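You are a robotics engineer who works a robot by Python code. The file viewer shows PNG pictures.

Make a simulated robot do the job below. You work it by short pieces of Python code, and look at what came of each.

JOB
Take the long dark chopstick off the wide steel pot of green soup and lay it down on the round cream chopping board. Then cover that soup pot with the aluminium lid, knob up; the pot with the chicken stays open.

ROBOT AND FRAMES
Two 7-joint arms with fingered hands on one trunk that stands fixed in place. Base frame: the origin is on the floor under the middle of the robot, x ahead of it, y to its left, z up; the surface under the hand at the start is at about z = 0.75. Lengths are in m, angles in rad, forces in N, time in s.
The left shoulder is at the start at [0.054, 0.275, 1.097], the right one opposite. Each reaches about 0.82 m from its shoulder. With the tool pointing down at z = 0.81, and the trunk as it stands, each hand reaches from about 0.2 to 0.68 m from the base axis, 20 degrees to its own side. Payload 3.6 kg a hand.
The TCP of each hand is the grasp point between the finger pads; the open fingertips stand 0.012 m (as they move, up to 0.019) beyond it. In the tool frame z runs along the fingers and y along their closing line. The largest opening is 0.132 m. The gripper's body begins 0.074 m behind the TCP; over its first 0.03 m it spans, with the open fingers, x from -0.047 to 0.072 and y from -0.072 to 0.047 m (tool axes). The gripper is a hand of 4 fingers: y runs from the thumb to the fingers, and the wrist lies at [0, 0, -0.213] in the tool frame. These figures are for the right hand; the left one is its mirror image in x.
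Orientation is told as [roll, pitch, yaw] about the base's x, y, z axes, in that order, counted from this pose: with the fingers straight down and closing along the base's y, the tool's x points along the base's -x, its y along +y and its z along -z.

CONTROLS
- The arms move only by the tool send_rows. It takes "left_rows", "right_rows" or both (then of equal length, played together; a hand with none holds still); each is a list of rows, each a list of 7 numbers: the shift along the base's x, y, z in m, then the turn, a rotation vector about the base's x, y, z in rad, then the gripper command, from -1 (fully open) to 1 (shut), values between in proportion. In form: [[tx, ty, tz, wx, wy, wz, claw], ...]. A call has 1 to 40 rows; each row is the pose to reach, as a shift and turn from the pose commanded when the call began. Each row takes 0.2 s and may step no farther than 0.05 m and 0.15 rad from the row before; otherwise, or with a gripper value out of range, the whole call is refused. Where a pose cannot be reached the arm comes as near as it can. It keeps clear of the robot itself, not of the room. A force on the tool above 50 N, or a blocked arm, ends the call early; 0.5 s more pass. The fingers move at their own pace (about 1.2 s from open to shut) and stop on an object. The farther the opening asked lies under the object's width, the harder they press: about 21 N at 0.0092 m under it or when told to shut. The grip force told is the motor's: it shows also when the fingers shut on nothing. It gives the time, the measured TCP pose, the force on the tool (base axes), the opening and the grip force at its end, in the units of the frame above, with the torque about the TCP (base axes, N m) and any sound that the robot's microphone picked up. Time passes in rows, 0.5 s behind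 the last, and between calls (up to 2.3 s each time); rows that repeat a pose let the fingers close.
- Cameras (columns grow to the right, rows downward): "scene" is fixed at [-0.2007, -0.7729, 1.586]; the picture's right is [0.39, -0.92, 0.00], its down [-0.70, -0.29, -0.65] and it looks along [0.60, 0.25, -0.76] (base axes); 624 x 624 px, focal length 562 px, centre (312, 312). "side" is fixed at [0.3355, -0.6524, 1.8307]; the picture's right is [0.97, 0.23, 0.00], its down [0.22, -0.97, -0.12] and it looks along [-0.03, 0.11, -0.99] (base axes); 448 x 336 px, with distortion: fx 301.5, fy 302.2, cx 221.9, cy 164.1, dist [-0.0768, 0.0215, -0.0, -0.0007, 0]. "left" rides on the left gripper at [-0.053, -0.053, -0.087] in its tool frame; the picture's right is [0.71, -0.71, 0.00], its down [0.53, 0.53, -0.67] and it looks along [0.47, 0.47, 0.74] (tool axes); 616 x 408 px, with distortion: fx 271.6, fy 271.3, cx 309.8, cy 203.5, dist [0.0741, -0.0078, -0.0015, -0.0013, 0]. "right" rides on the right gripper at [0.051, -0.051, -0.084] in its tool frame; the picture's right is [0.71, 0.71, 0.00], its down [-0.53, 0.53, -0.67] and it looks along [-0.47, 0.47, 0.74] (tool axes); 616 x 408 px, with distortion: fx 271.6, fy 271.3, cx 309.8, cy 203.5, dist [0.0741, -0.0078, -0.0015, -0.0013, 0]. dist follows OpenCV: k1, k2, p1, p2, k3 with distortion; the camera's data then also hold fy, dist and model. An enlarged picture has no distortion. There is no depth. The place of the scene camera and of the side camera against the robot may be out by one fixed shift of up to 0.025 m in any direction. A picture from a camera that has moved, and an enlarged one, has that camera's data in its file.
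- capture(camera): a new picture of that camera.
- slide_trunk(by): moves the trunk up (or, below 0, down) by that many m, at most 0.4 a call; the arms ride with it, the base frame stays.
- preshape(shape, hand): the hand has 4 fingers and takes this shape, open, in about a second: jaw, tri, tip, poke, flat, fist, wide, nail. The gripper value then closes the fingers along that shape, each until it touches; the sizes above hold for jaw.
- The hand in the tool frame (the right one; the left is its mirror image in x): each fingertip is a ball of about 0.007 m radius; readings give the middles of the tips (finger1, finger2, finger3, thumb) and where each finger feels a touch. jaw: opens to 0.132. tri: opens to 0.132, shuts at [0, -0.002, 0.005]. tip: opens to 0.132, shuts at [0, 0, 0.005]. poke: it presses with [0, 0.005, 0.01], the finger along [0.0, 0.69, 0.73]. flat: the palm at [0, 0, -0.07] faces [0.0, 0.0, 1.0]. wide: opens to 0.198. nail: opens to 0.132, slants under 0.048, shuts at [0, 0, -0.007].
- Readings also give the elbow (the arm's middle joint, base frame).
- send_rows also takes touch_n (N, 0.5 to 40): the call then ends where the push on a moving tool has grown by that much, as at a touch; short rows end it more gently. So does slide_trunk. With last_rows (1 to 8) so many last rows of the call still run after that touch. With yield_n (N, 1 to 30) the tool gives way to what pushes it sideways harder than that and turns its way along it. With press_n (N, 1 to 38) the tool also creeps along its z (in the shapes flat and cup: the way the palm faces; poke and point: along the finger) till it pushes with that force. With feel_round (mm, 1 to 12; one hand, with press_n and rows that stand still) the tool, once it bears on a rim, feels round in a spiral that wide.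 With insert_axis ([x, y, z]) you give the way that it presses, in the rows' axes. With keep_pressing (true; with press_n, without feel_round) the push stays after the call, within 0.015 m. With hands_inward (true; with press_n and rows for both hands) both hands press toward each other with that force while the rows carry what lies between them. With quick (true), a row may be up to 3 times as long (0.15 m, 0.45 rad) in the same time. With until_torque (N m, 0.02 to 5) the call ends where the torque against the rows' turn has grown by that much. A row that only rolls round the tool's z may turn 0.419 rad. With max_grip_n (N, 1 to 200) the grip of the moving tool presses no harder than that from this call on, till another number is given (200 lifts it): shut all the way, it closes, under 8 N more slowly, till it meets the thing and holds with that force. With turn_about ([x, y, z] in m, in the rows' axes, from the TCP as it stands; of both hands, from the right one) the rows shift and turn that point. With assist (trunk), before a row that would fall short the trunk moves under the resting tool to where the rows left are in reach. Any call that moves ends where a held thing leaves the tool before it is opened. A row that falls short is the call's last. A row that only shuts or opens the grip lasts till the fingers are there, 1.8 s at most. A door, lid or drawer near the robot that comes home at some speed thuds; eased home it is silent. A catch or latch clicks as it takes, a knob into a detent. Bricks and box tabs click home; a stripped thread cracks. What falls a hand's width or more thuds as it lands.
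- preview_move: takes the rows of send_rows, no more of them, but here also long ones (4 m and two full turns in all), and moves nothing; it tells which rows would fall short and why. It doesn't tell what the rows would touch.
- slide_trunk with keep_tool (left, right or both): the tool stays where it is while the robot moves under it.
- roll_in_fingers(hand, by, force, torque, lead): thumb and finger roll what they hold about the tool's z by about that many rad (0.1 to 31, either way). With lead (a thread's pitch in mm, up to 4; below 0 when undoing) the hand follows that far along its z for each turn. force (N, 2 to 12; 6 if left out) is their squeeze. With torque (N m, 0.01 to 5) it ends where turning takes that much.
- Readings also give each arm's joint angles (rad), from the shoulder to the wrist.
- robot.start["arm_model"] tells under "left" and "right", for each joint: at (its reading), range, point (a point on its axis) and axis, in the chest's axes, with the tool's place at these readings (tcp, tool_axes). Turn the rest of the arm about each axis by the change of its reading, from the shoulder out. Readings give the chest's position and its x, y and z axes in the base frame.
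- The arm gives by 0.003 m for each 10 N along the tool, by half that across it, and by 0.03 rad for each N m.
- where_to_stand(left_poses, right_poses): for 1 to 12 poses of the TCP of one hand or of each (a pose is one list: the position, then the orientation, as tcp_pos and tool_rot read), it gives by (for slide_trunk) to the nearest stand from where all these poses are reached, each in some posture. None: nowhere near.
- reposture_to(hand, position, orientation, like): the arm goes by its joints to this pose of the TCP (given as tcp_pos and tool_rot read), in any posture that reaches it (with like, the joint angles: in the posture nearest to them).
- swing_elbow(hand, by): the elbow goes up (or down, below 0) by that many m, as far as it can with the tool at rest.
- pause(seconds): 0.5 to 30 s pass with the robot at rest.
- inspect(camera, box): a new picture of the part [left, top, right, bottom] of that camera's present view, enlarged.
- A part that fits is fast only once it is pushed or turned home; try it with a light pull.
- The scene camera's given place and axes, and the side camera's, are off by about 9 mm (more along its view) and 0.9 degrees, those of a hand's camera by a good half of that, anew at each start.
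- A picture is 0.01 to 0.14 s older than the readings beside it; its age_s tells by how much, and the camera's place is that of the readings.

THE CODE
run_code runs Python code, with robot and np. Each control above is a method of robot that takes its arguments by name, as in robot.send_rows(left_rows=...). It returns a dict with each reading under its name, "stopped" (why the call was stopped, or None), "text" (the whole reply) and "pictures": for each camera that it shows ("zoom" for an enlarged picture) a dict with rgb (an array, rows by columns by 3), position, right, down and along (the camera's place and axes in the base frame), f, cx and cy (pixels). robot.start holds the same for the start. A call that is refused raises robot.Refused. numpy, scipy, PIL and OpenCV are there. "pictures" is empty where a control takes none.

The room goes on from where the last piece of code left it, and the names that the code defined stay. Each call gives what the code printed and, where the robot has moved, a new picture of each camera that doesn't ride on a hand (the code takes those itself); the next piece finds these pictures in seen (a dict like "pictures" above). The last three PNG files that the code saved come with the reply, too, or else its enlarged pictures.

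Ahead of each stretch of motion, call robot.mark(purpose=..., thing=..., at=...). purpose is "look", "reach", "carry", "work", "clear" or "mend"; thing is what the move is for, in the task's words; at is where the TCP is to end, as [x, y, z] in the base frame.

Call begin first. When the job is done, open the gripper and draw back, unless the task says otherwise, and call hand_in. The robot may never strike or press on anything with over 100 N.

Request:
begin()

```text
The code runs in /workdir/runs/start0.
clock: 0.0
left_tcp_pos: [0.4171, -0.0377, 1.047]
left_tool_rot: [-0.001, 0.0, -0.001]
left_ft_force: [-0.5, -0.2, 0.0]
left_torque: [-0.04, 0.02, -0.02]
left_finger_gap: 0.1316
left_grip_force: 0.2
left_shape: jaw
left_fingertips: [[-0.0728, -0.0002, 0.0045], [0.0, 0.0726, 0.0046], [0.0725, -0.0001, 0.0052], [0.0, -0.0735, 0.0044]]
left_joint angles: [1.913, 0.374, -1.105, 1.351, -1.325, 1.798, -0.136]
left_elbow: [0.3497, 0.2363, 1.1867]
right_tcp_pos: [0.3423, -0.4666, 1.0684]
right_tool_rot: [0.0, -0.001, 0.0]
right_ft_force: [0.3, -0.3, 1.0]
right_torque: [-0.01, 0.02, -0.02]
right_finger_gap: 0.1319
right_grip_force: 0.0
right_shape: jaw
right_fingertips: [[0.0721, -0.0001, 0.0054], [0.0001, 0.0718, 0.005], [-0.072, 0.0003, 0.0049], [0.0004, -0.0726, 0.0051]]
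right_joint angles: [0.815, 1.735, -0.199, 1.871, -1.196, 1.997, 2.121]
right_elbow: [0.1072, -0.5796, 1.1566]
trunk travel left (down, up): [-0.35, 0.326]
chest position: [0.0143, -0.0003, 1.0725]
chest axes: [[0.998, 0.0, -0.0634], [0.0, 1.0, 0.0001], [0.0634, -0.0001, 0.998]]
at 0 s; pictures: scene, side
```

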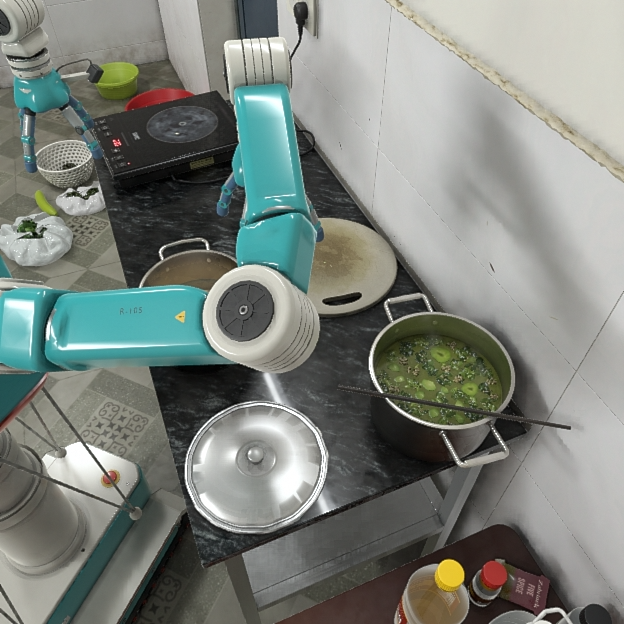

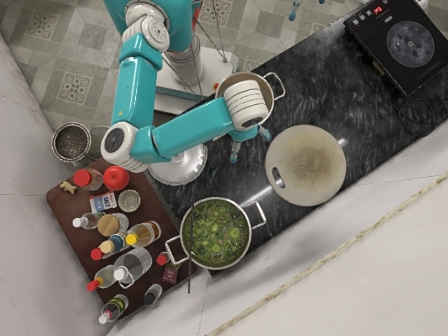

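```python
from PIL import Image
import cv2
S=robot.start
print(S.keys())
for k,v in S['pictures'].items():
    print(k,{a:(b if a!='rgb' else b.shape) for a,b in v.items()})
print(S['arm_model'])
def save(p,name,scale=1):
    im=Image.fromarray(np.asarray(p['rgb']).astype(np.uint8))
    if scale!=1: im=im.resize((int(im.width*scale),int(im.height*scale)),Image.LANCZOS)
    im.save(name)
z1=robot.inspect(camera='scene',box=[320,270,600,550])['pictures']['zoom']
z2=robot.inspect(camera='side',box=[150,180,290,320])['pictures']['zoom']
z3=robot.inspect(camera='scene',box=[170,380,345,555])['pictures']['zoom']
for z in (z1,z2,z3): print({a:(b if a!='rgb' else b.shape) for a,b in z.items()})
save(z1,'z1.png');save(z2,'z2.png');save(z3,'z3.png')
```

```text
dict_keys(['stopped', 'text', 'clock', 'left_tcp_pos', 'left_tool_rot', 'left_ft_force', 'left_torque', 'left_finger_gap', 'left_grip_force', 'left_shape', 'left_fingertips', 'left_joint angles', 'left_elbow', 'right_tcp_pos', 'right_tool_rot', 'right_ft_force', 'right_torque', 'right_finger_gap', 'right_grip_force', 'right_shape', 'right_fingertips', 'right_joint angles', 'right_elbow', 'trunk travel left (down, up)', 'chest position', 'chest axes', 'pictures', 'arm_model'])
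scene {'position': array([-0.2007, -0.7729,  1.586 ]), 'right': array([ 0.385 , -0.9229,  0.    ]), 'down': array([-0.6983, -0.2913, -0.6538]), 'along': array([ 0.6034,  0.2517, -0.7567]), 'f': 562.4, 'cx': 312.0, 'cy': 312.0, 'age_s': 0.087, 'rgb': (624, 624, 3)}
right {'position': array([ 0.2911, -0.5188,  1.1516]), 'right': array([-0.7069,  0.7073,  0.0011]), 'down': array([0.5271, 0.5259, 0.6675]), 'along': array([ 0.4716,  0.4726, -0.7445]), 'f': 271.6, 'cx': 309.8, 'cy': 203.5, 'fy': 271.3, 'dist': array([ 0.0741, -0.0078, -0.0015, -0.0013,  0.    ]), 'model': 'radial', 'age_s': 0.114, 'rgb': (408, 616, 3)}
left {'position': array([ 0.4721, -0.0912,  1.1336]), 'right': array([-7.073e-01, -7.069e-01,  3.000e-04]), 'down': array([-0.5256,  0.5262,  0.6684]), 'along': array([-0.4727,  0.4727, -0.7438]), 'f': 271.6, 'cx': 309.8, 'cy': 203.5, 'fy': 271.3, 'dist': array([ 0.0741, -0.0078, -0.0015, -0.0013,  0.    ]), 'model': 'radial', 'age_s': 0.098, 'rgb': (408, 616, 3)}
side {'position': array([ 0.3355, -0.6524,  1.8307]), 'right': array([0.9742, 0.2258, 0.    ]), 'down': array([ 0.2243, -0.9676, -0.1155]), 'along': array([-0.0261,  0.1125, -0.9933]), 'f': 301.5, 'cx': 221.9, 'cy': 164.1, 'fy': 302.2, 'dist': array([-0.0768,  0.0215, -0.    , -0.0007,  0.    ]), 'model': 'radial', 'age_s': 0.116, 'rgb': (336, 448, 3)}
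{'left': {'at': [1.91201, 0.37298, -1.10462, 1.35106, -1.32453, 1.79734, -0.13614], 'range': [[-1.15192, 2.96706], [-0.40143, 2.56563], [-2.56563, 2.56563], [0.03491, 2.51327], [-2.86234, 2.86234], [-2.00713, 2.00713], [-3.00197, 3.00197]], 'point': [[0.019, 0.2146, 0.0014], [0.038, 0.2748, 0.0271], [0.1259, 0.272, 0.059], [0.3285, 0.2371, 0.1383], [0.3667, 0.1535, 0.1684], [0.3897, -0.0355, 0.2139], [0.3932, -0.0355, 0.1591]], 'axis': [[0.0002, -0.9554, -0.2955], [-0.3354, -0.2784, 0.9], [-0.9395, 0.0289, -0.3412], [0.3306, -0.1827, -0.9259], [-0.1178, 0.9654, -0.2326], [0.9887, 0.1359, 0.063], [-0.0636, 0.0, 0.998]], 'slides': [False, False, False, False, False, False, False], 'tcp': [0.4033, -0.0356, 0.0015], 'tool_axes': [[-0.998, -0.0001, -0.0636], [-0.0001, 1.0, 0.0], [0.0636, 0.0, -0.998]]}, 'right': {'at': [0.81455, 1.73486, -0.19862, 1.87099, -1.19503, 1.99631, 2.1204], 'range': [[-1.15192, 2.96706], [-0.40143, 2.56563], [-2.56563, 2.56563], [0.03491, 2.51327], [-2.86234, 2.86234], [-2.00713, 2.00713], [-3.00197, 3.00197]], 'point': [[0.019, -0.2145, 0.0015], [0.0336, -0.2807, 0.0075], [0.0429, -0.3718, 0.0266], [0.0881, -0.5788, 0.0871], [0.1669, -0.5604, 0.14], [0.3135, -0.4672, 0.2303], [0.317, -0.4672, 0.1754]], 'axis': [[-0.0002, -0.9553, 0.2956], [-0.6856, -0.215, -0.6955], [0.0984, -0.974, 0.2041], [-0.5718, 0.1125, 0.8126], [0.7489, 0.4759, 0.4611], [-0.5214, 0.8527, -0.0333], [0.0634, -0.0002, -0.998]], 'slides': [False, False, False, False, False, False, False], 'tcp': [0.327, -0.4672, 0.0178], 'tool_axes': [[-0.998, -0.0001, -0.0634], [-0.0001, 1.0, -0.0002], [0.0634, -0.0002, -0.998]]}}
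{'position': array([-0.2007, -0.7729,  1.586 ]), 'right': array([ 0.385 , -0.9229,  0.    ]), 'down': array([-0.6983, -0.2913, -0.6538]), 'along': array([ 0.6034,  0.2517, -0.7567]), 'f': 1253.2, 'cx': -17.8, 'cy': 93.6, 'age_s': 0.087, 'rgb': (624, 624, 3)}
{'position': array([ 0.3355, -0.6524,  1.8307]), 'right': array([0.9742, 0.2258, 0.    ]), 'down': array([ 0.2243, -0.9676, -0.1155]), 'along': array([-0.0261,  0.1125, -0.9933]), 'f': 699.4, 'cx': 228.2, 'cy': -36.8, 'age_s': 0.116, 'rgb': (333, 448, 3)}
{'position': array([-0.2007, -0.7729,  1.586 ]), 'right': array([ 0.385 , -0.9229,  0.    ]), 'down': array([-0.6983, -0.2913, -0.6538]), 'along': array([ 0.6034,  0.2517, -0.7567]), 'f': 2005.2, 'cx': 506.3, 'cy': -242.5, 'age_s': 0.087, 'rgb': (624, 624, 3)}
at 0 s; pictures: z1.png, z2.png, z3.png
```

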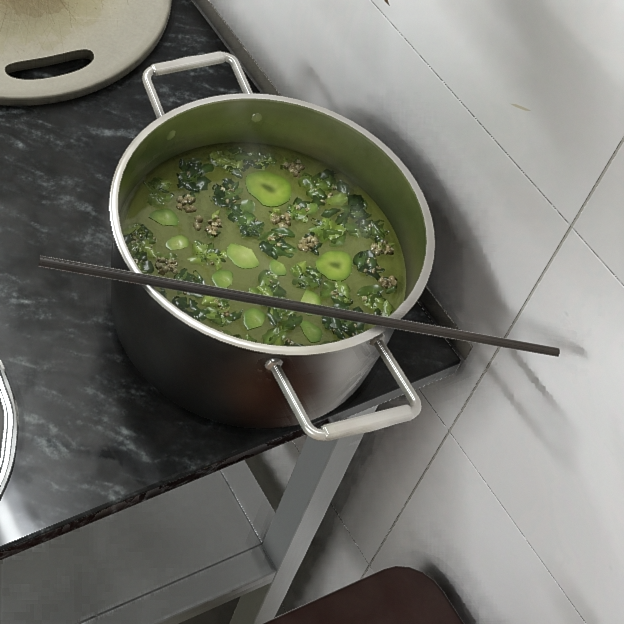

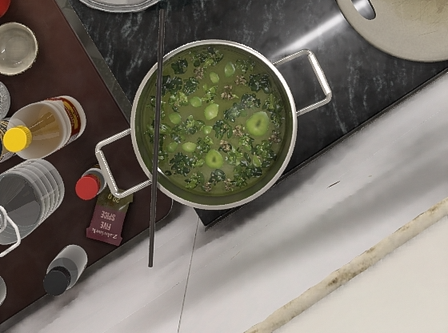

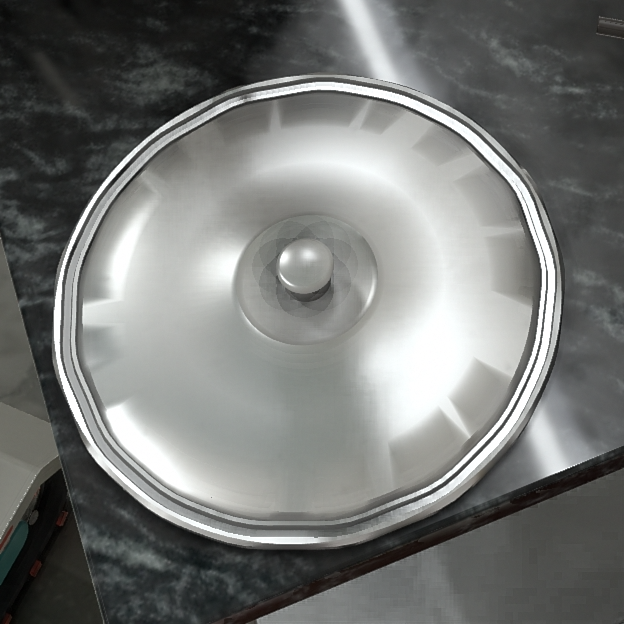

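```python
save(S['pictures']['right'],'r0.png',2);save(S['pictures']['left'],'l0.png',2)
save(S['pictures']['side'],'s0.png',3)
```

```text
at 0 s; pictures: r0.png, l0.png, s0.png
```

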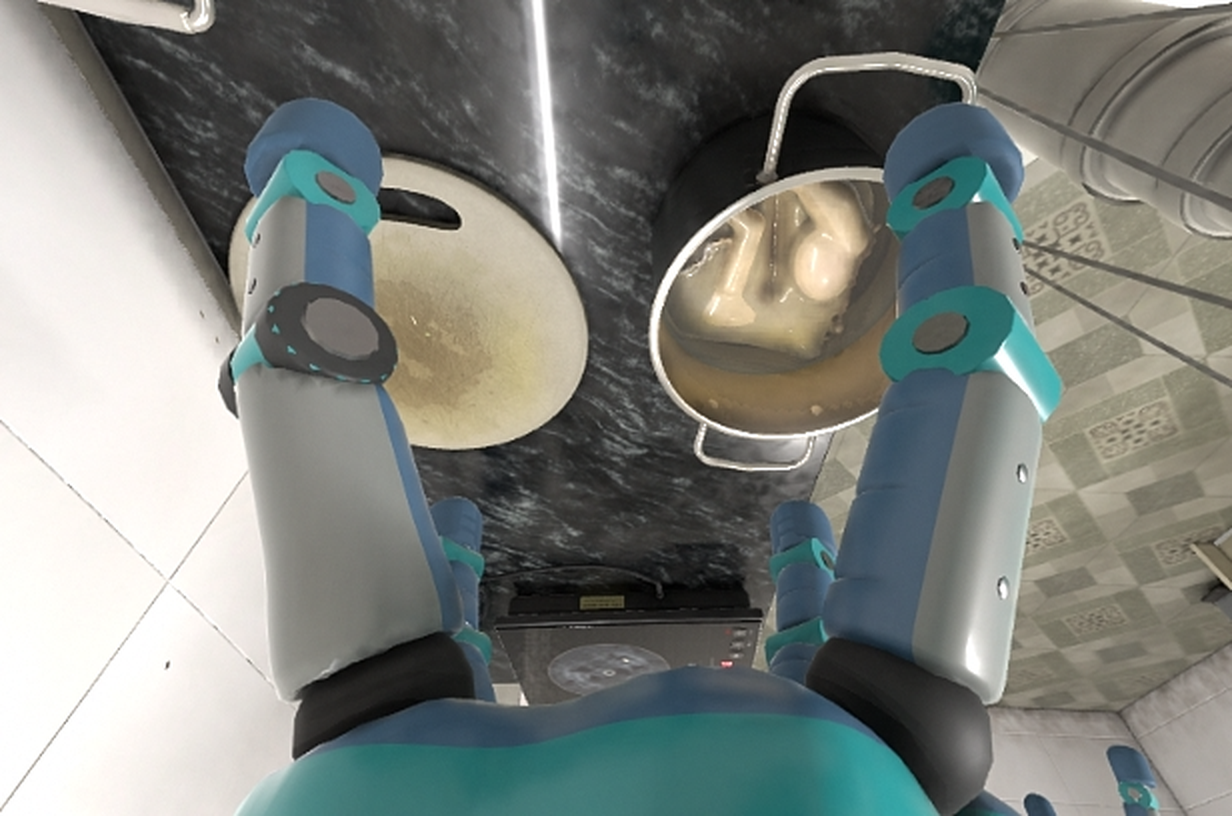

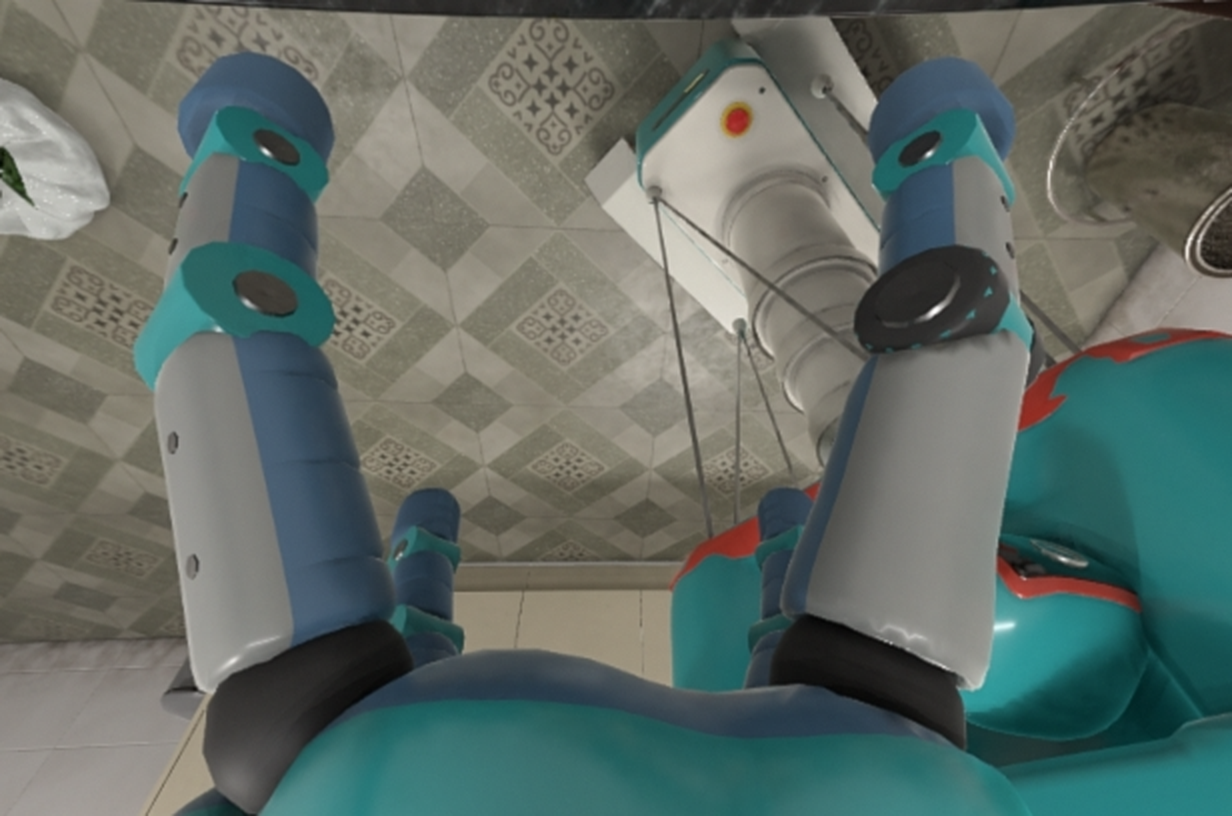

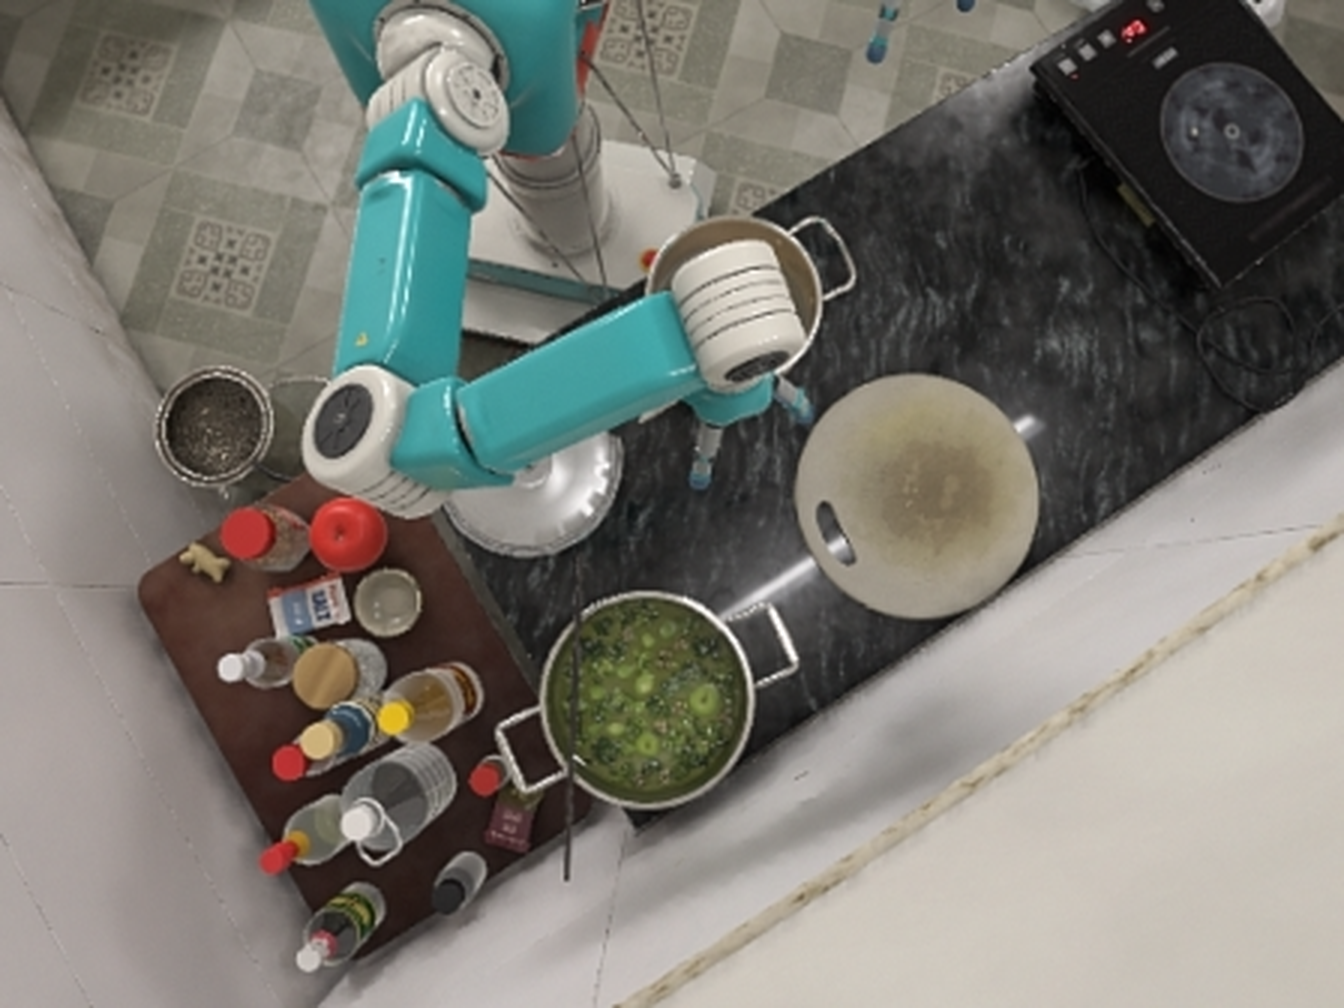

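```python
def ray(p,u,v):
    fx=p['f']; fy=p.get('fy',fx)
    if 'dist' in p and p['dist'] is not None:
        K=np.array([[fx,0,p['cx']],[0,fy,p['cy']],[0,0,1.]])
        x,y=cv2.undistortPoints(np.array([[[u,v]]],float),K,np.array(p['dist'],float))[0,0]
    else:
        x=(u-p['cx'])/fx;y=(v-p['cy'])/fy
    d=x*np.array(p['right'])+y*np.array(p['down'])+np.array(p['along'])
    return np.array(p['position'],float),d/np.linalg.norm(d)
def onz(p,u,v,z):
    o,d=ray(p,u,v); return o+d*(z-o[2])/d[2]
def tri(*obs):
    A=np.zeros((3,3));b=np.zeros(3);R=[]
    for p,u,v in obs:
        o,d=ray(p,u,v);M=np.eye(3)-np.outer(d,d);A+=M;b+=M@o;R.append((o,M))
    X=np.linalg.solve(A,b)
    return X,[round(float(np.linalg.norm(M@(X-o))),4) for o,M in R]
def proj(p,X):
    X=np.atleast_2d(X)-np.array(p['position'])
    c=np.stack([X@p['right'],X@p['down'],X@p['along']],1)
    fx=p['f']; fy=p.get('fy',fx)
    K=np.array([[fx,0,p['cx']],[0,fy,p['cy']],[0,0,1.]])
    D=np.array(p['dist'],float) if p.get('dist') is not None else np.zeros(5)
    return cv2.projectPoints(c,np.zeros(3),np.zeros(3),K,D)[0][:,0]
np.set_printoptions(precision=4,suppress=True)
print('chop near',tri((z1,40,261),(z2,162,9)))
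print('chop far',tri((z1,559,352),(z2,151,267)))
z4=robot.inspect(camera='side',box=[135,115,225,205])['pictures']['zoom']
z5=robot.inspect(camera='side',box=[255,115,355,215])['pictures']['zoom']
z6=robot.inspect(camera='scene',box=[280,200,410,330])['pictures']['zoom']
save(z4,'z4.png',2);save(z5,'z5.png',2);save(z6,'z6.png')
print(z4['rgb'].shape,z5['rgb'].shape)
```

```text
chop near (array([ 0.2381, -0.6287,  0.8836]), [0.0026, 0.0026])
chop far (array([ 0.3026, -0.9563,  0.8808]), [0.001, 0.001])
(333, 448, 3) (333, 448, 3)
at 0 s; pictures: z4.png, z5.png, z6.png
```

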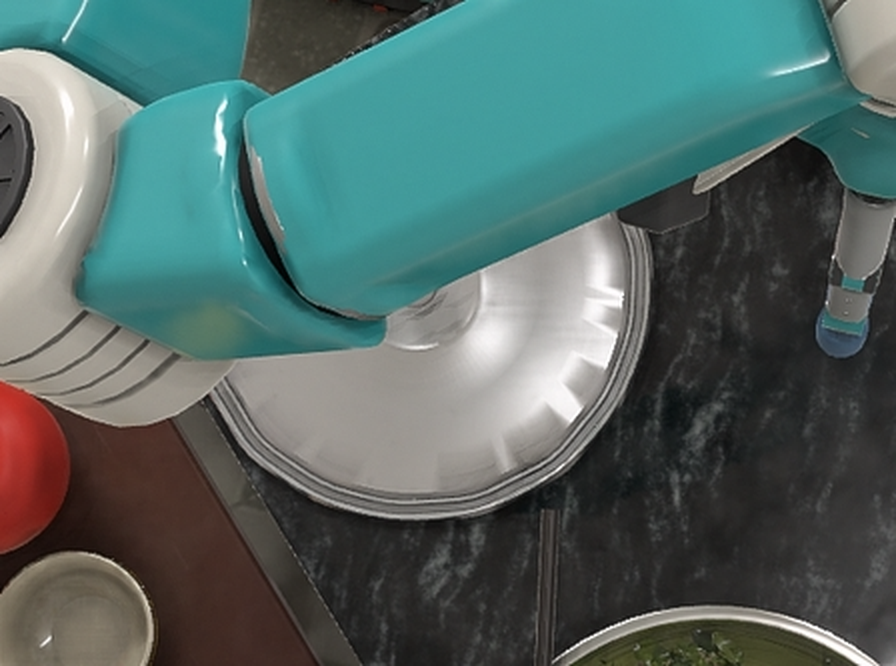

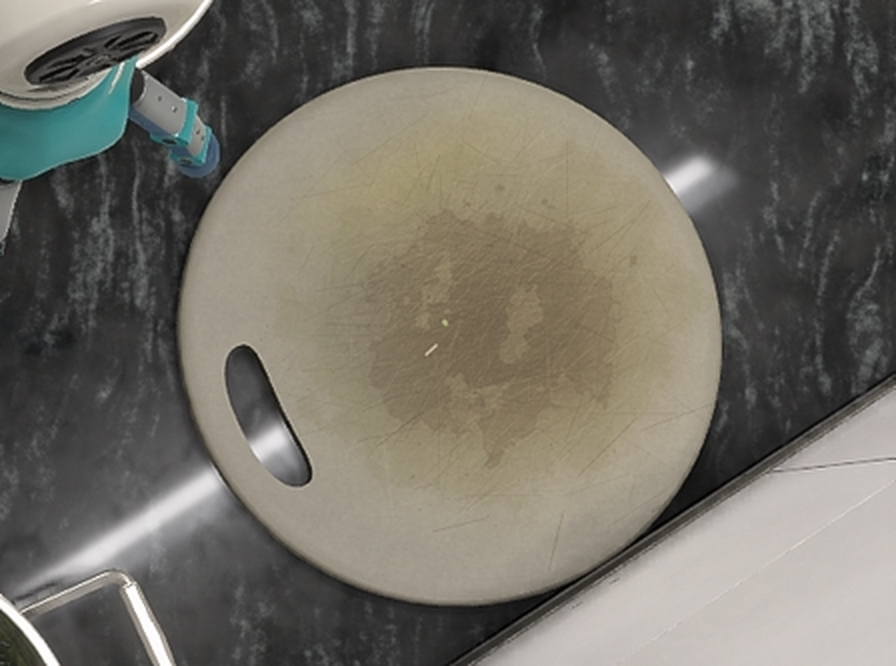

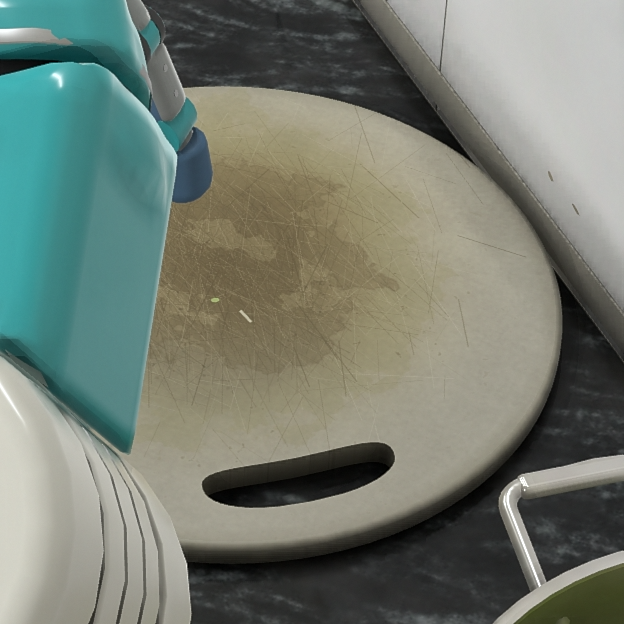

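```python
print('speck',tri((z5,444/2,323/2),(z6,215,300)))
print('sliver',tri((z5,431/2,350/2),(z6,245.5,316)))
R0=S['pictures']['right']
zr=robot.inspect(camera='right',box=[170,110,290,230])['pictures']['zoom']
save(zr,'zr.png',2); print(zr['rgb'].shape)
from scipy.optimize import least_squares
def fitcircle(obs,x0,fixz=None):
    # obs: list of (p,[pts])
    def res(x):
        z=x[2] if fixz is None else fixz
        r=[]
        for p,pts in obs:
            for u,v in pts:
                P=onz(p,u,v,z); r.append(np.hypot(P[0]-x[0],P[1]-x[1])-x[3])
        if fixz is not None: r.append(x[2]-fixz)
        return r
    s=least_squares(res,x0); return s.x,np.std(s.fun)
pot1=[(110,212),(125,155),(175,111),(247,94),(320,106),(390,152),(424,203),(435,249),(420,299),(372,339),(290,356),(220,340),(160,304),(122,257)]
pot2=[(131,120),(150,70),(213,39.5),(270,63),(297,122),(275,180),(214,210),(155,183)]
print('pot',fitcircle([(z1,pot1),(z2,pot2)],[.3,-.8,.88,.11]))
bd=[(179,320),(215,190),(320,95),(445,67),(600,118),(690,220),(722,345),(680,490),(580,578),(455,603),(300,552),(215,455)]
bd=[(a/2,b/2) for a,b in bd]
print('board',fitcircle([(z5,bd)],[.6,-.5,.76,.14],0.765))
lid1=[(53,330),(80,215),(160,120),(320,74),(460,117),(540,205),(564,300),(535,420),(440,512),(300,549),(160,510),(80,425)]
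lid2=[(652,270),(635,370),(570,468),(430,520),(300,492),(225,420)]
lid2=[(a/2,b/2) for a,b in lid2]
print('lid',fitcircle([(z3,lid1),(z4,lid2)],[.2,-.5,.76,.11]))
sc=S['pictures']['scene'];sd=S['pictures']['side']
Rt=np.diag([-1,1,-1.])
tips=np.array(S['right_fingertips'])@Rt.T+S['right_tcp_pos']
tipsl=np.array(S['left_fingertips'])@Rt.T+S['left_tcp_pos']
print(tips,tipsl)
print('z4',proj(z4,tips)*2);print('z5',proj(z5,tips)*2);print('z6',proj(z6,tips));print(proj(sc,tips));print(proj(sc,tipsl));print(proj(sd,tipsl)*3)
```

```text
speck (array([ 0.6011, -0.464 ,  0.7533]), [0.0036, 0.0036])
sliver (array([ 0.597 , -0.4801,  0.7531]), [0.0035, 0.0035])
(411, 616, 3)
pot (array([ 0.3407, -0.7615,  0.8754,  0.1104]), np.float64(0.0017335371025134357))
board (array([ 0.6017, -0.466 ,  0.765 ,  0.1468]), np.float64(0.0008720862447674716))
lid (array([ 0.1383, -0.5355,  0.7537,  0.1129]), np.float64(0.0017243719645486343))
[[ 0.2702 -0.4667  1.063 ]
 [ 0.3422 -0.3948  1.0634]
 [ 0.4143 -0.4663  1.0635]
 [ 0.3419 -0.5392  1.0633]] [[ 0.4899 -0.0379  1.0425]
 [ 0.4171  0.0349  1.0424]
 [ 0.3446 -0.0378  1.0418]
 [ 0.4171 -0.1112  1.0426]]
z4 [[ 697.5215   64.608 ]
 [ 940.2764  -83.1827]
 [1096.3007  153.5656]
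 [ 849.8497  307.4682]]
z5 [[-159.6005   60.5479]
 [  56.6995  -71.1369]
 [ 195.7206  139.8111]
 [ -23.8727  276.9417]]
z6 [[-207.6144  266.2737]
 [-308.0427   50.7534]
 [   5.823   -29.2293]
 [ 130.187   174.2431]]
[[236.7409 255.4691]
 [215.8166 210.5654]
 [281.2106 193.9009]
 [307.1219 236.2945]]
[[ 83.0088 122.6717]
 [ 22.8589 134.6898]
 [ 27.4251 166.7495]
 [ 91.4057 152.9056]]
[[964.8994   5.5552]
 [904.5515 -75.2957]
 [818.02   -27.1311]
 [877.6433  55.5145]]
at 0 s; pictures: zr.png
```

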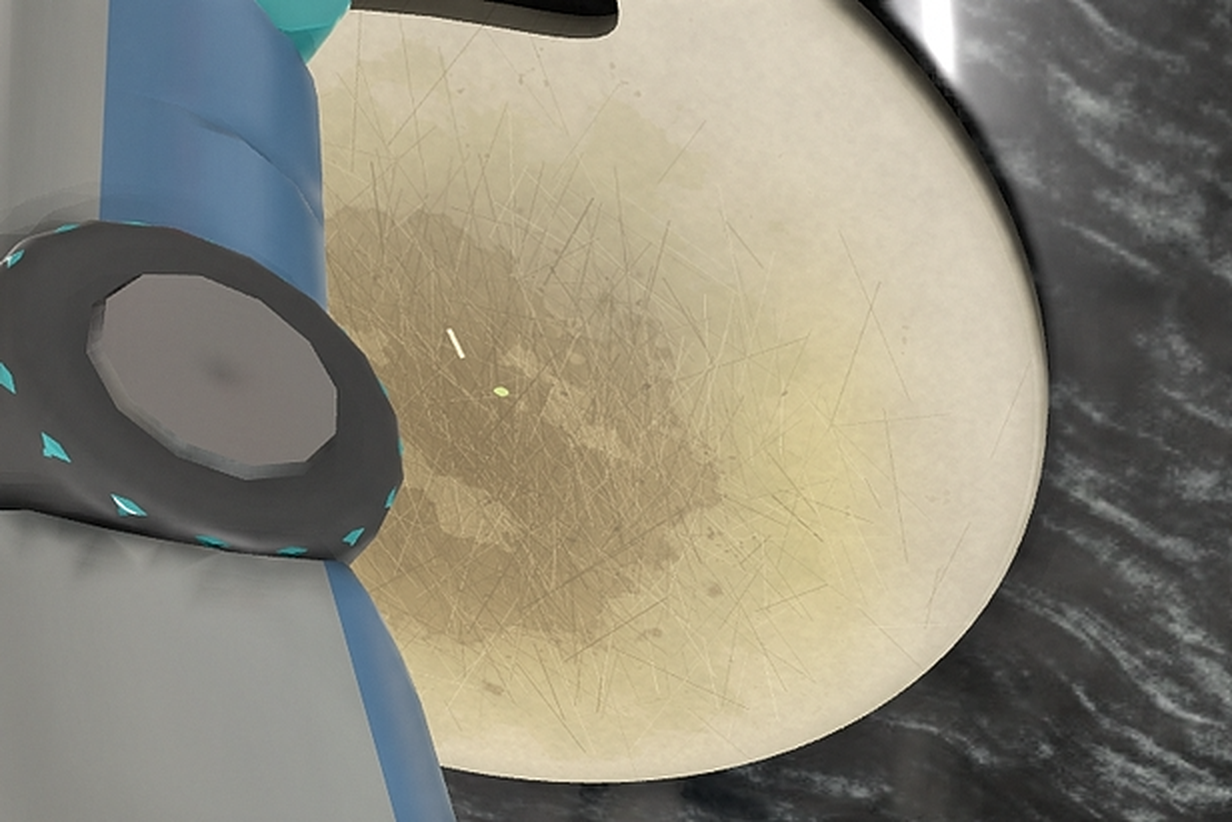

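```python
print('speck 3 cams',tri((zr,501/2,391/2),(z5,444/2,323/2)),tri((zr,501/2,391/2),(z6,215,300)))
za=robot.inspect(camera='scene',box=[5,90,115,200])['pictures']['zoom']
zb=robot.inspect(camera='scene',box=[205,160,335,290])['pictures']['zoom']
zc=robot.inspect(camera='side',box=[270,0,345,56])['pictures']['zoom']
from PIL import ImageDraw
def mark(p,X,name,scale=2,r=4,lines=None):
    im=Image.fromarray(np.asarray(p['rgb']).astype(np.uint8)); im=im.resize((int(im.width*scale),int(im.height*scale)),Image.LANCZOS)
    d=ImageDraw.Draw(im)
    for u,v in (proj(p,X)+.5)*scale-.5: 
        if abs(u)<1e4 and abs(v)<1e4: d.ellipse([u-r,v-r,u+r,v+r],outline=(255,0,0))
    im.save(name)
mark(za,tipsl,'za.png',1.5);mark(zb,tips,'zb.png',1.5);mark(zc,tipsl,'zc.png',2)
p0=np.array(S['right_tcp_pos'])
def row(pos,yaw,g,p0=p0,yaw0=0): return list(np.array(pos)-p0)+[0,0,np.radians(yaw-yaw0),g]
r=robot.preview_move(right_rows=[row([.267,-.76,.98],101,0),row([.267,-.76,.885],101,0),row([.267,-.76,.96],101,0),row([.59,-.45,.93],47,0),row([.59,-.45,.765],47,0),row([.59,-.45,.95],47,0),row([.138,-.52,.95],47,0),row([.138,-.52,.8],47,0),row([.138,-.52,.96],47,0),row([.34,-.75,.96],10,0),row([.34,-.75,.92],10,0)])
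print(r['text'])
```

```text
speck 3 cams (array([ 0.6004, -0.4523,  0.7533]), [0.0079, 0.0079]) (array([ 0.6721, -0.4337,  0.6719]), [0.0078, 0.0078])
right hand would fall short: row 7, 8, 9, 10 (row 7: joint 2 at its end (1 is at the shoulder); short by 0.034 m and 0.0 rad; another posture of the arm reaches the last pose; with assist the robot looks for a place from which the rows are in reach)
right fingertips at the last pose, as now bent (base frame): [[0.268, -0.763, 0.916], [0.327, -0.68, 0.916], [0.41, -0.738, 0.916], [0.352, -0.823, 0.916]]
at 0 s; pictures: scene, side, za.png, zb.png, zc.png
```

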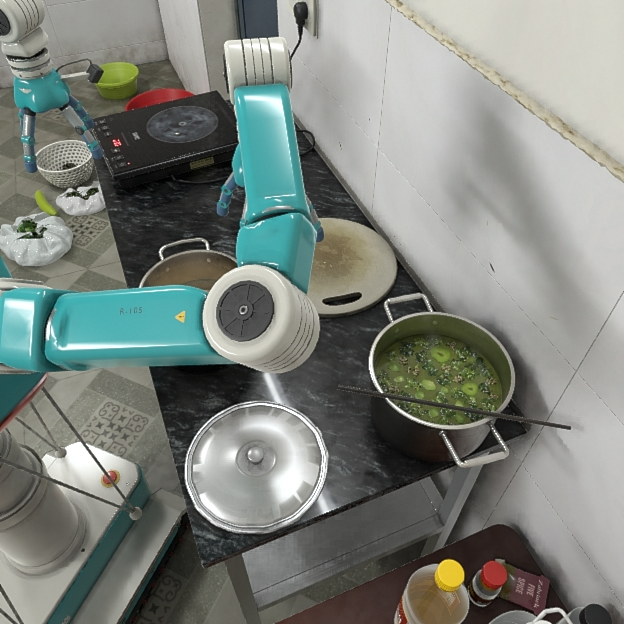

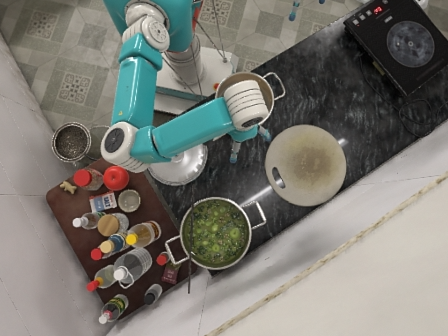

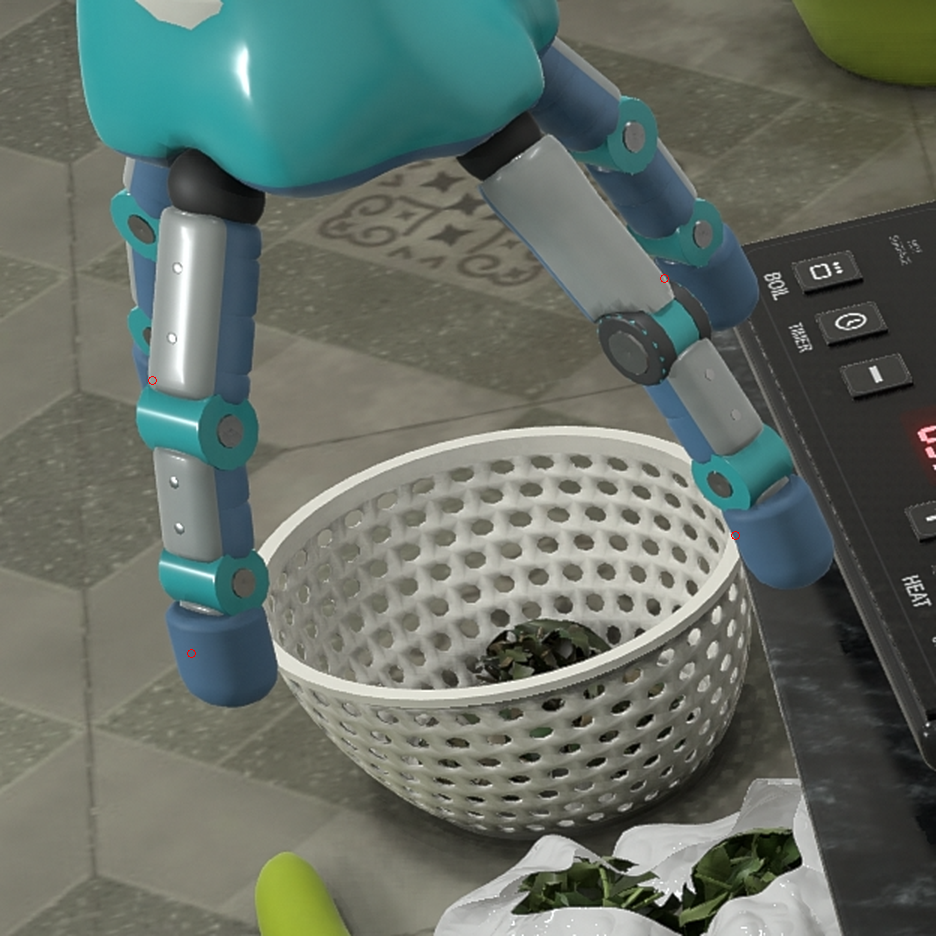

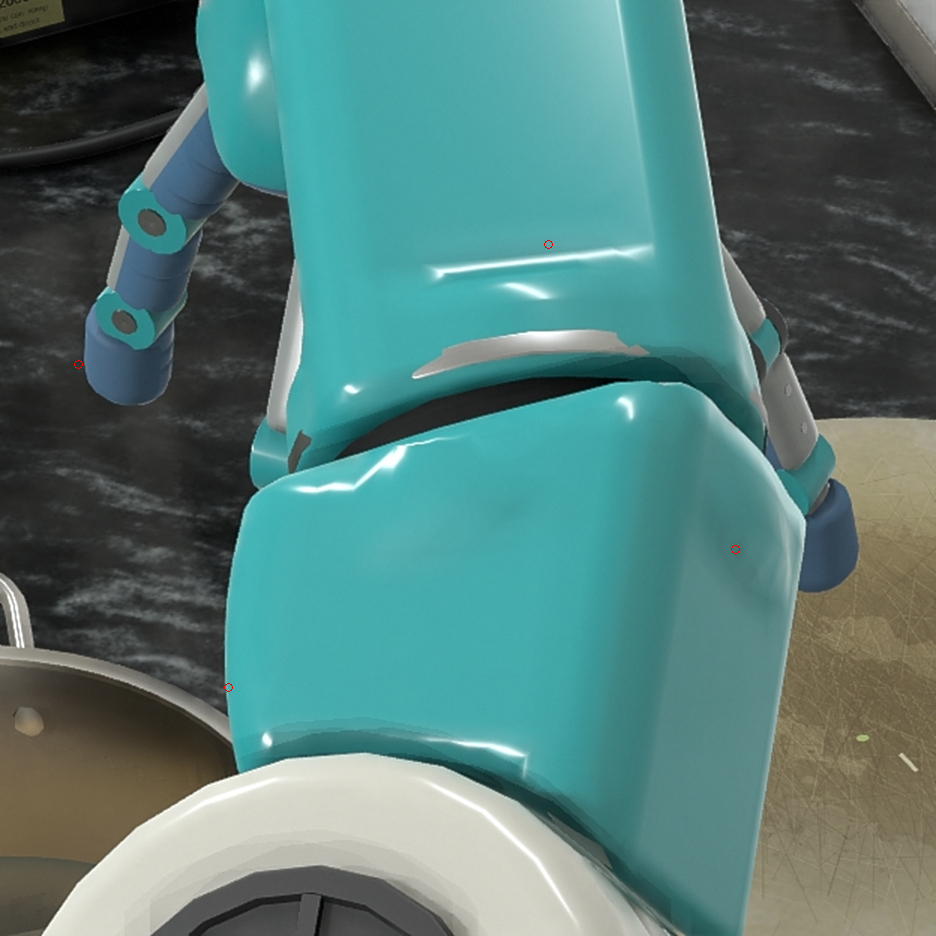

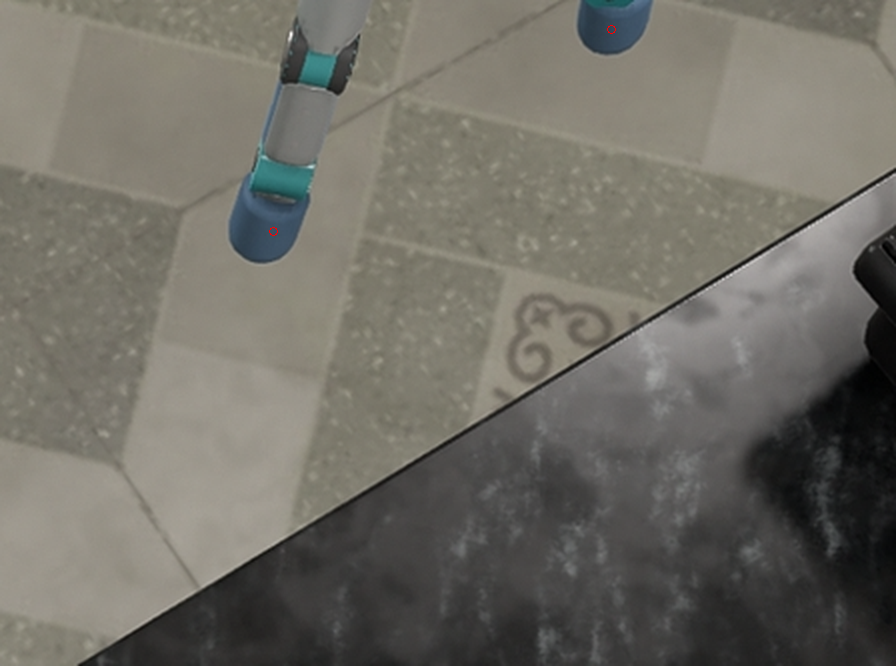

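```python
from scipy.spatial.transform import Rotation as Rot
def Rtool(rpy): return Rot.from_euler('xyz',rpy).as_matrix()@np.diag([-1,1,-1.])
def corr(p,name,x,Rh=None):
    q=dict(p); A=np.array([p['right'],p['down'],p['along']],float).T
    if name=='scene': t=x[0:3]+x[3:6]; w=x[6:9]
    elif name=='side': t=x[0:3]+x[9:12]; w=x[12:15]
    else: t=A@x[15:18]; w=A@x[18:21]
    A=Rot.from_rotvec(w).as_matrix()@A
    q['position']=np.array(p['position'])+t; q['right'],q['down'],q['along']=A.T
    return q
# known points: (cam name, picture, u,v, tip position, radial direction)
cl=np.array(S['left_tcp_pos']);cr=np.array(S['right_tcp_pos'])
def rad(t,c): d=t-c; d[2]=0; return d/np.linalg.norm(d)
KN=[('scene',za,225/1.5,668/1.5,tipsl[2],rad(tipsl[2],cl)),('scene',za,788/1.5,547/1.5,tipsl[3],rad(tipsl[3],cl)),('scene',za,718/1.5,290/1.5,tipsl[0],rad(tipsl[0],cl)),
    ('scene',zb,128/1.5,368/1.5,tips[1],rad(tips[1],cr)),('scene',zb,818/1.5,553/1.5,tips[3],rad(tips[3],cr)),
    ('side',zc,263/2,231/2,tipsl[3],rad(tipsl[3],cl)),('side',zc,610/2,22/2,tipsl[0],rad(tipsl[0],cl)),
    ('side',z4,841/2,333/2,tips[3],rad(tips[3],cr)),('side',z5,198/2,155/2,tips[2],rad(tips[2],cr))]
FE={'speck':[('hand',zr,501/2,391/2),('side',z5,444/2,323/2),('scene',z6,215,300)],
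    'sliver':[('hand',zr,455/2,343/2),('side',z5,431/2,350/2),('scene',z6,245.5,316)],
    'near':[('scene',z1,40,261),('side',z4,548/2,510/2)],
    'far':[('scene',z1,559,352),('side',z2,151,267)]}
CI={'pot':([('scene',z1,pot1),('side',z2,pot2)],[.34,-.75,.88,.11]),'lid':([('scene',z3,lid1),('side',z4,lid2)],[.138,-.52,.755,.113])}
def bundle(verbose=True):
    fn=list(FE);cn=list(CI)
    x0=np.zeros(23)
    for k in fn: x0=np.r_[x0,tri(*[(p,u,v) for n,p,u,v in FE[k]])[0]]
    for k in cn: x0=np.r_[x0,CI[k][1]]
    sig=np.r_[[.012]*3,[.006]*3,[.009]*3,[.006]*3,[.009]*3,[.003]*3,[.006]*3,.002,.002]
    def perp(q,u,v,X):
        o,d=ray(q,u,v); e=X-o; return e-d*(e@d)
    def res(x):
        r=list(x[:23]/sig)
        for n,p,u,v,X,rd in KN:
            r+=list(perp(corr(p,n,x),u,v,X+rd*x[21]+np.array([0,0,x[22]]))/.0015)
        i=23
        for k in fn:
            for n,p,u,v in FE[k]: r+=list(perp(corr(p,n,x),u,v,x[i:i+3])/(.0008))
            i+=3
        for k in cn:
            for n,p,pts in CI[k][0]:
                q=corr(p,n,x)
                for u,v in pts:
                    P=onz(q,u,v,x[i+2]); r.append((np.hypot(P[0]-x[i],P[1]-x[i+1])-x[i+3])/.0015)
            i+=4
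        return np.array(r)
    s=least_squares(res,x0,x_scale=.01); x=s.x
    C=np.sqrt(np.diag(np.linalg.inv(s.jac.T@s.jac)))
    out={};i=23
    for k in fn: out[k]=x[i:i+3]; verbose and print(k,x[i:i+3],C[i:i+3]); i+=3
    for k in cn: out[k]=x[i:i+4]; verbose and print(k,x[i:i+4],C[i:i+4]); i+=4
    if verbose: print('cams',x[:23],'rms',np.sqrt(np.mean(s.fun**2)),'max',np.abs(s.fun).max())
    return x[:23],out
XC,O=bundle()
q5=corr(z5,'side',XC)
print('board',fitcircle([(q5,bd)],[.6,-.5,.76,.14],O['speck'][2]))
print('back edge',onz(q5,450/2,663/2,.75),onz(q5,895/2,372/2,.75))
q3=corr(z3,'scene',XC)
for z in (.77,.78,.79,.8,.81): print(z,onz(q3,305,264,z),onz(q3,306,281,z))
```

```text
speck [ 0.5959 -0.4543  0.7612] [0.0032 0.002  0.005 ]
sliver [ 0.592  -0.47    0.7608] [0.0032 0.002  0.005 ]
near [ 0.2396 -0.6151  0.8827] [0.0017 0.0016 0.0038]
far [ 0.3017 -0.9376  0.8807] [0.0023 0.0031 0.0045]
pot [ 0.3399 -0.7454  0.8759  0.1089] [0.002  0.0021 0.0039 0.0007]
lid [ 0.1413 -0.5207  0.7546  0.1123] [0.002  0.0019 0.0047 0.0009]
cams [ 0.0004  0.0097 -0.0129 -0.0001  0.0047  0.0009  0.0049 -0.0074 -0.0006
  0.0002 -0.0023 -0.0041  0.0044  0.0002 -0.0065 -0.0034 -0.0021 -0.0016
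  0.0043 -0.0073  0.0004  0.0014  0.0004] rms 0.5324217045605845 max 2.153445916105214
board (array([ 0.6002, -0.4578,  0.7612,  0.1452]), np.float64(0.0007998726461221458))
back edge [ 0.6358 -0.6305  0.75  ] [ 0.8416 -0.425   0.75  ]
0.77 [ 0.1459 -0.5175  0.77  ] [ 0.1389 -0.5215  0.77  ]
0.78 [ 0.1416 -0.5205  0.78  ] [ 0.1346 -0.5244  0.78  ]
0.79 [ 0.1373 -0.5235  0.79  ] [ 0.1304 -0.5274  0.79  ]
0.8 [ 0.133  -0.5265  0.8   ] [ 0.1262 -0.5303  0.8   ]
0.81 [ 0.1287 -0.5295  0.81  ] [ 0.122  -0.5333  0.81  ]
at 0 s; pictures: none, as the robot has not moved
```

```python
robot.mark(purpose='reach',thing='long dark chopstick',at=[0.268,-0.761,0.887])
r=robot.preshape(shape='tip',hand='right')
def show(r):
    print('stopped',r['stopped'],'t',r.get('clock'))
    for k in ('right_tcp_pos','right_tool_rot','right_ft_force','right_torque','right_finger_gap','right_grip_force','right_fingertips','right_joint angles','right_elbow','chest position'): print(k,r.get(k))
    ex=[l for l in r['text'].split('\n') if not l.startswith(('left_','right_','chest','clock','trunk'))]
    print(ex,[ (k,r[k]) for k in r if 'touch' in k or 'sound' in k])
show(r)
cmd_p=np.array(S['right_tcp_pos']);cmd_yaw=0.;cmd_g=-1.
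def gval(gap): return float(np.clip(1-2*gap/0.132,-1,1))
from scipy.interpolate import CubicSpline, PchipInterpolator
def ease(t): return t*t*(3-2*t)
def path(wps,n,yaw,g,g0=None,yawspan=(0,1),gspan=(0,1),e=0.7):
    # smooth path from the commanded pose through wps
    P=np.array([cmd_p]+[np.array(w,float) for w in wps]); s=np.r_[0,np.cumsum(np.linalg.norm(np.diff(P,axis=0),axis=1)+1e-6)]
    f=PchipInterpolator(s/s[-1],P)
    g0=cmd_g if g0 is None else g0
    rows=[]
    for i in range(1,n+1):
        t=i/n; u=e*ease(t)+(1-e)*t
        a=np.clip((t-yawspan[0])/(yawspan[1]-yawspan[0]),0,1); a=.4*ease(a)+.6*a
        b=np.clip((t-gspan[0])/(gspan[1]-gspan[0]),0,1)
        rows.append([float(v) for v in f(u)-cmd_p]+[0,0,float(np.radians(yaw-cmd_yaw)*a),float(g0+(g-g0)*b)])
    A=np.array([[0]*7]+rows); print('max step',np.linalg.norm(np.diff(A[:,:3],axis=0),axis=1).max(),np.abs(np.diff(A[:,5])).max())
    return rows
def go(rows,**kw):
    global cmd_p,cmd_yaw,cmd_g
    r=robot.send_rows(right_rows=rows,**kw)
    if r['stopped'] is None:
        cmd_p=cmd_p+np.array(rows[-1][:3]);cmd_yaw+=np.degrees(rows[-1][5])
    else:
        cmd_p=np.array(r['right_tcp_pos']);cmd_yaw=np.degrees(r['right_tool_rot'][2])
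    cmd_g=rows[-1][6]
    show(r); return r
rows=path([[.30,-.64,1.02],[.268,-.761,.945]],15,101,gval(.03))
print(robot.preview_move(right_rows=rows)['text'])
```

```text
stopped None t 0.9
right_tcp_pos [0.3421, -0.4685, 1.0669]
right_tool_rot [0.0, 0.001, 0.0]
right_ft_force [0.1, 0.5, -0.8]
right_torque [-0.02, -0.02, 0.02]
right_finger_gap 0.132
right_grip_force 0.1
right_fingertips [[0.0953, 0.0, -0.0087], [0.0001, 0.0718, 0.005], [-0.0936, 0.0002, -0.0078], [0.0004, -0.0726, 0.0051]]
right_joint angles [0.81, 1.737, -0.197, 1.871, -1.196, 1.993, 2.117]
right_elbow [0.1072, -0.5796, 1.1566]
chest position [0.0143, -0.0003, 1.0725]
[] []
max step 0.029137880318805005 0.1409181423733189
every row is in reach
right fingertips at the last pose, as now bent (base frame): [[0.285, -0.855, 0.954], [0.197, -0.775, 0.941], [0.249, -0.668, 0.954], [0.339, -0.748, 0.941]]
at 1 s; pictures: scene, side
```

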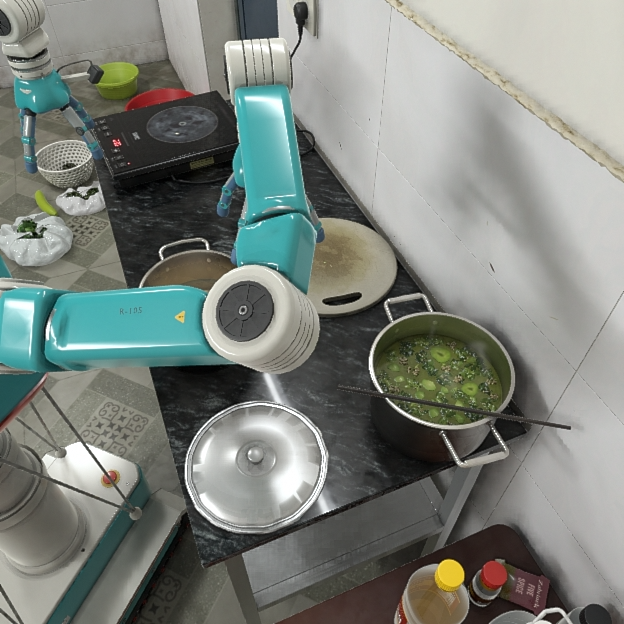

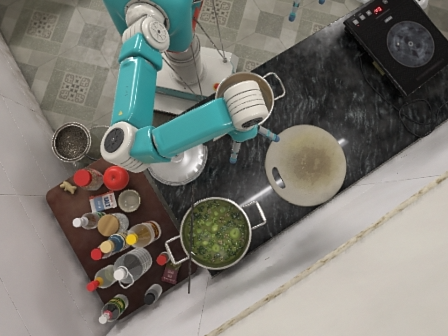

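```python
cmd_p=np.array([0.3422,-0.4676,1.0676])
rows=path([[.30,-.64,1.02],[.268,-.761,.945]],15,101,gval(.03),gspan=(.2,.9))
r=go(rows)
H1=robot.capture(camera='right')['pictures']['right']; r1=r
save(H1,'h1.png',2)
```

```text
max step 0.02901823170037589 0.1409181423733189
stopped None t 5.2
right_tcp_pos [0.2682, -0.7611, 0.9467]
right_tool_rot [-0.004, -0.002, 1.763]
right_ft_force [-0.2, -0.4, 0.7]
right_torque [0.0, 0.01, 0.02]
right_finger_gap 0.0294
right_grip_force 0.0
right_fingertips [[0.0941, -0.0003, -0.008], [0.0002, 0.0221, 0.0053], [-0.0936, 0.0002, -0.0078], [-0.0002, -0.0216, 0.0053]]
right_joint angles [0.674, 2.023, -1.056, 1.154, -1.007, 1.4, -0.824]
right_elbow [0.0531, -0.5736, 1.1959]
chest position [0.013, -0.0003, 1.0738]
["right joints allow a turn about the tool's z of: [3.84, -2.094]"] []
at 5 s; pictures: scene, side, h1.png
```

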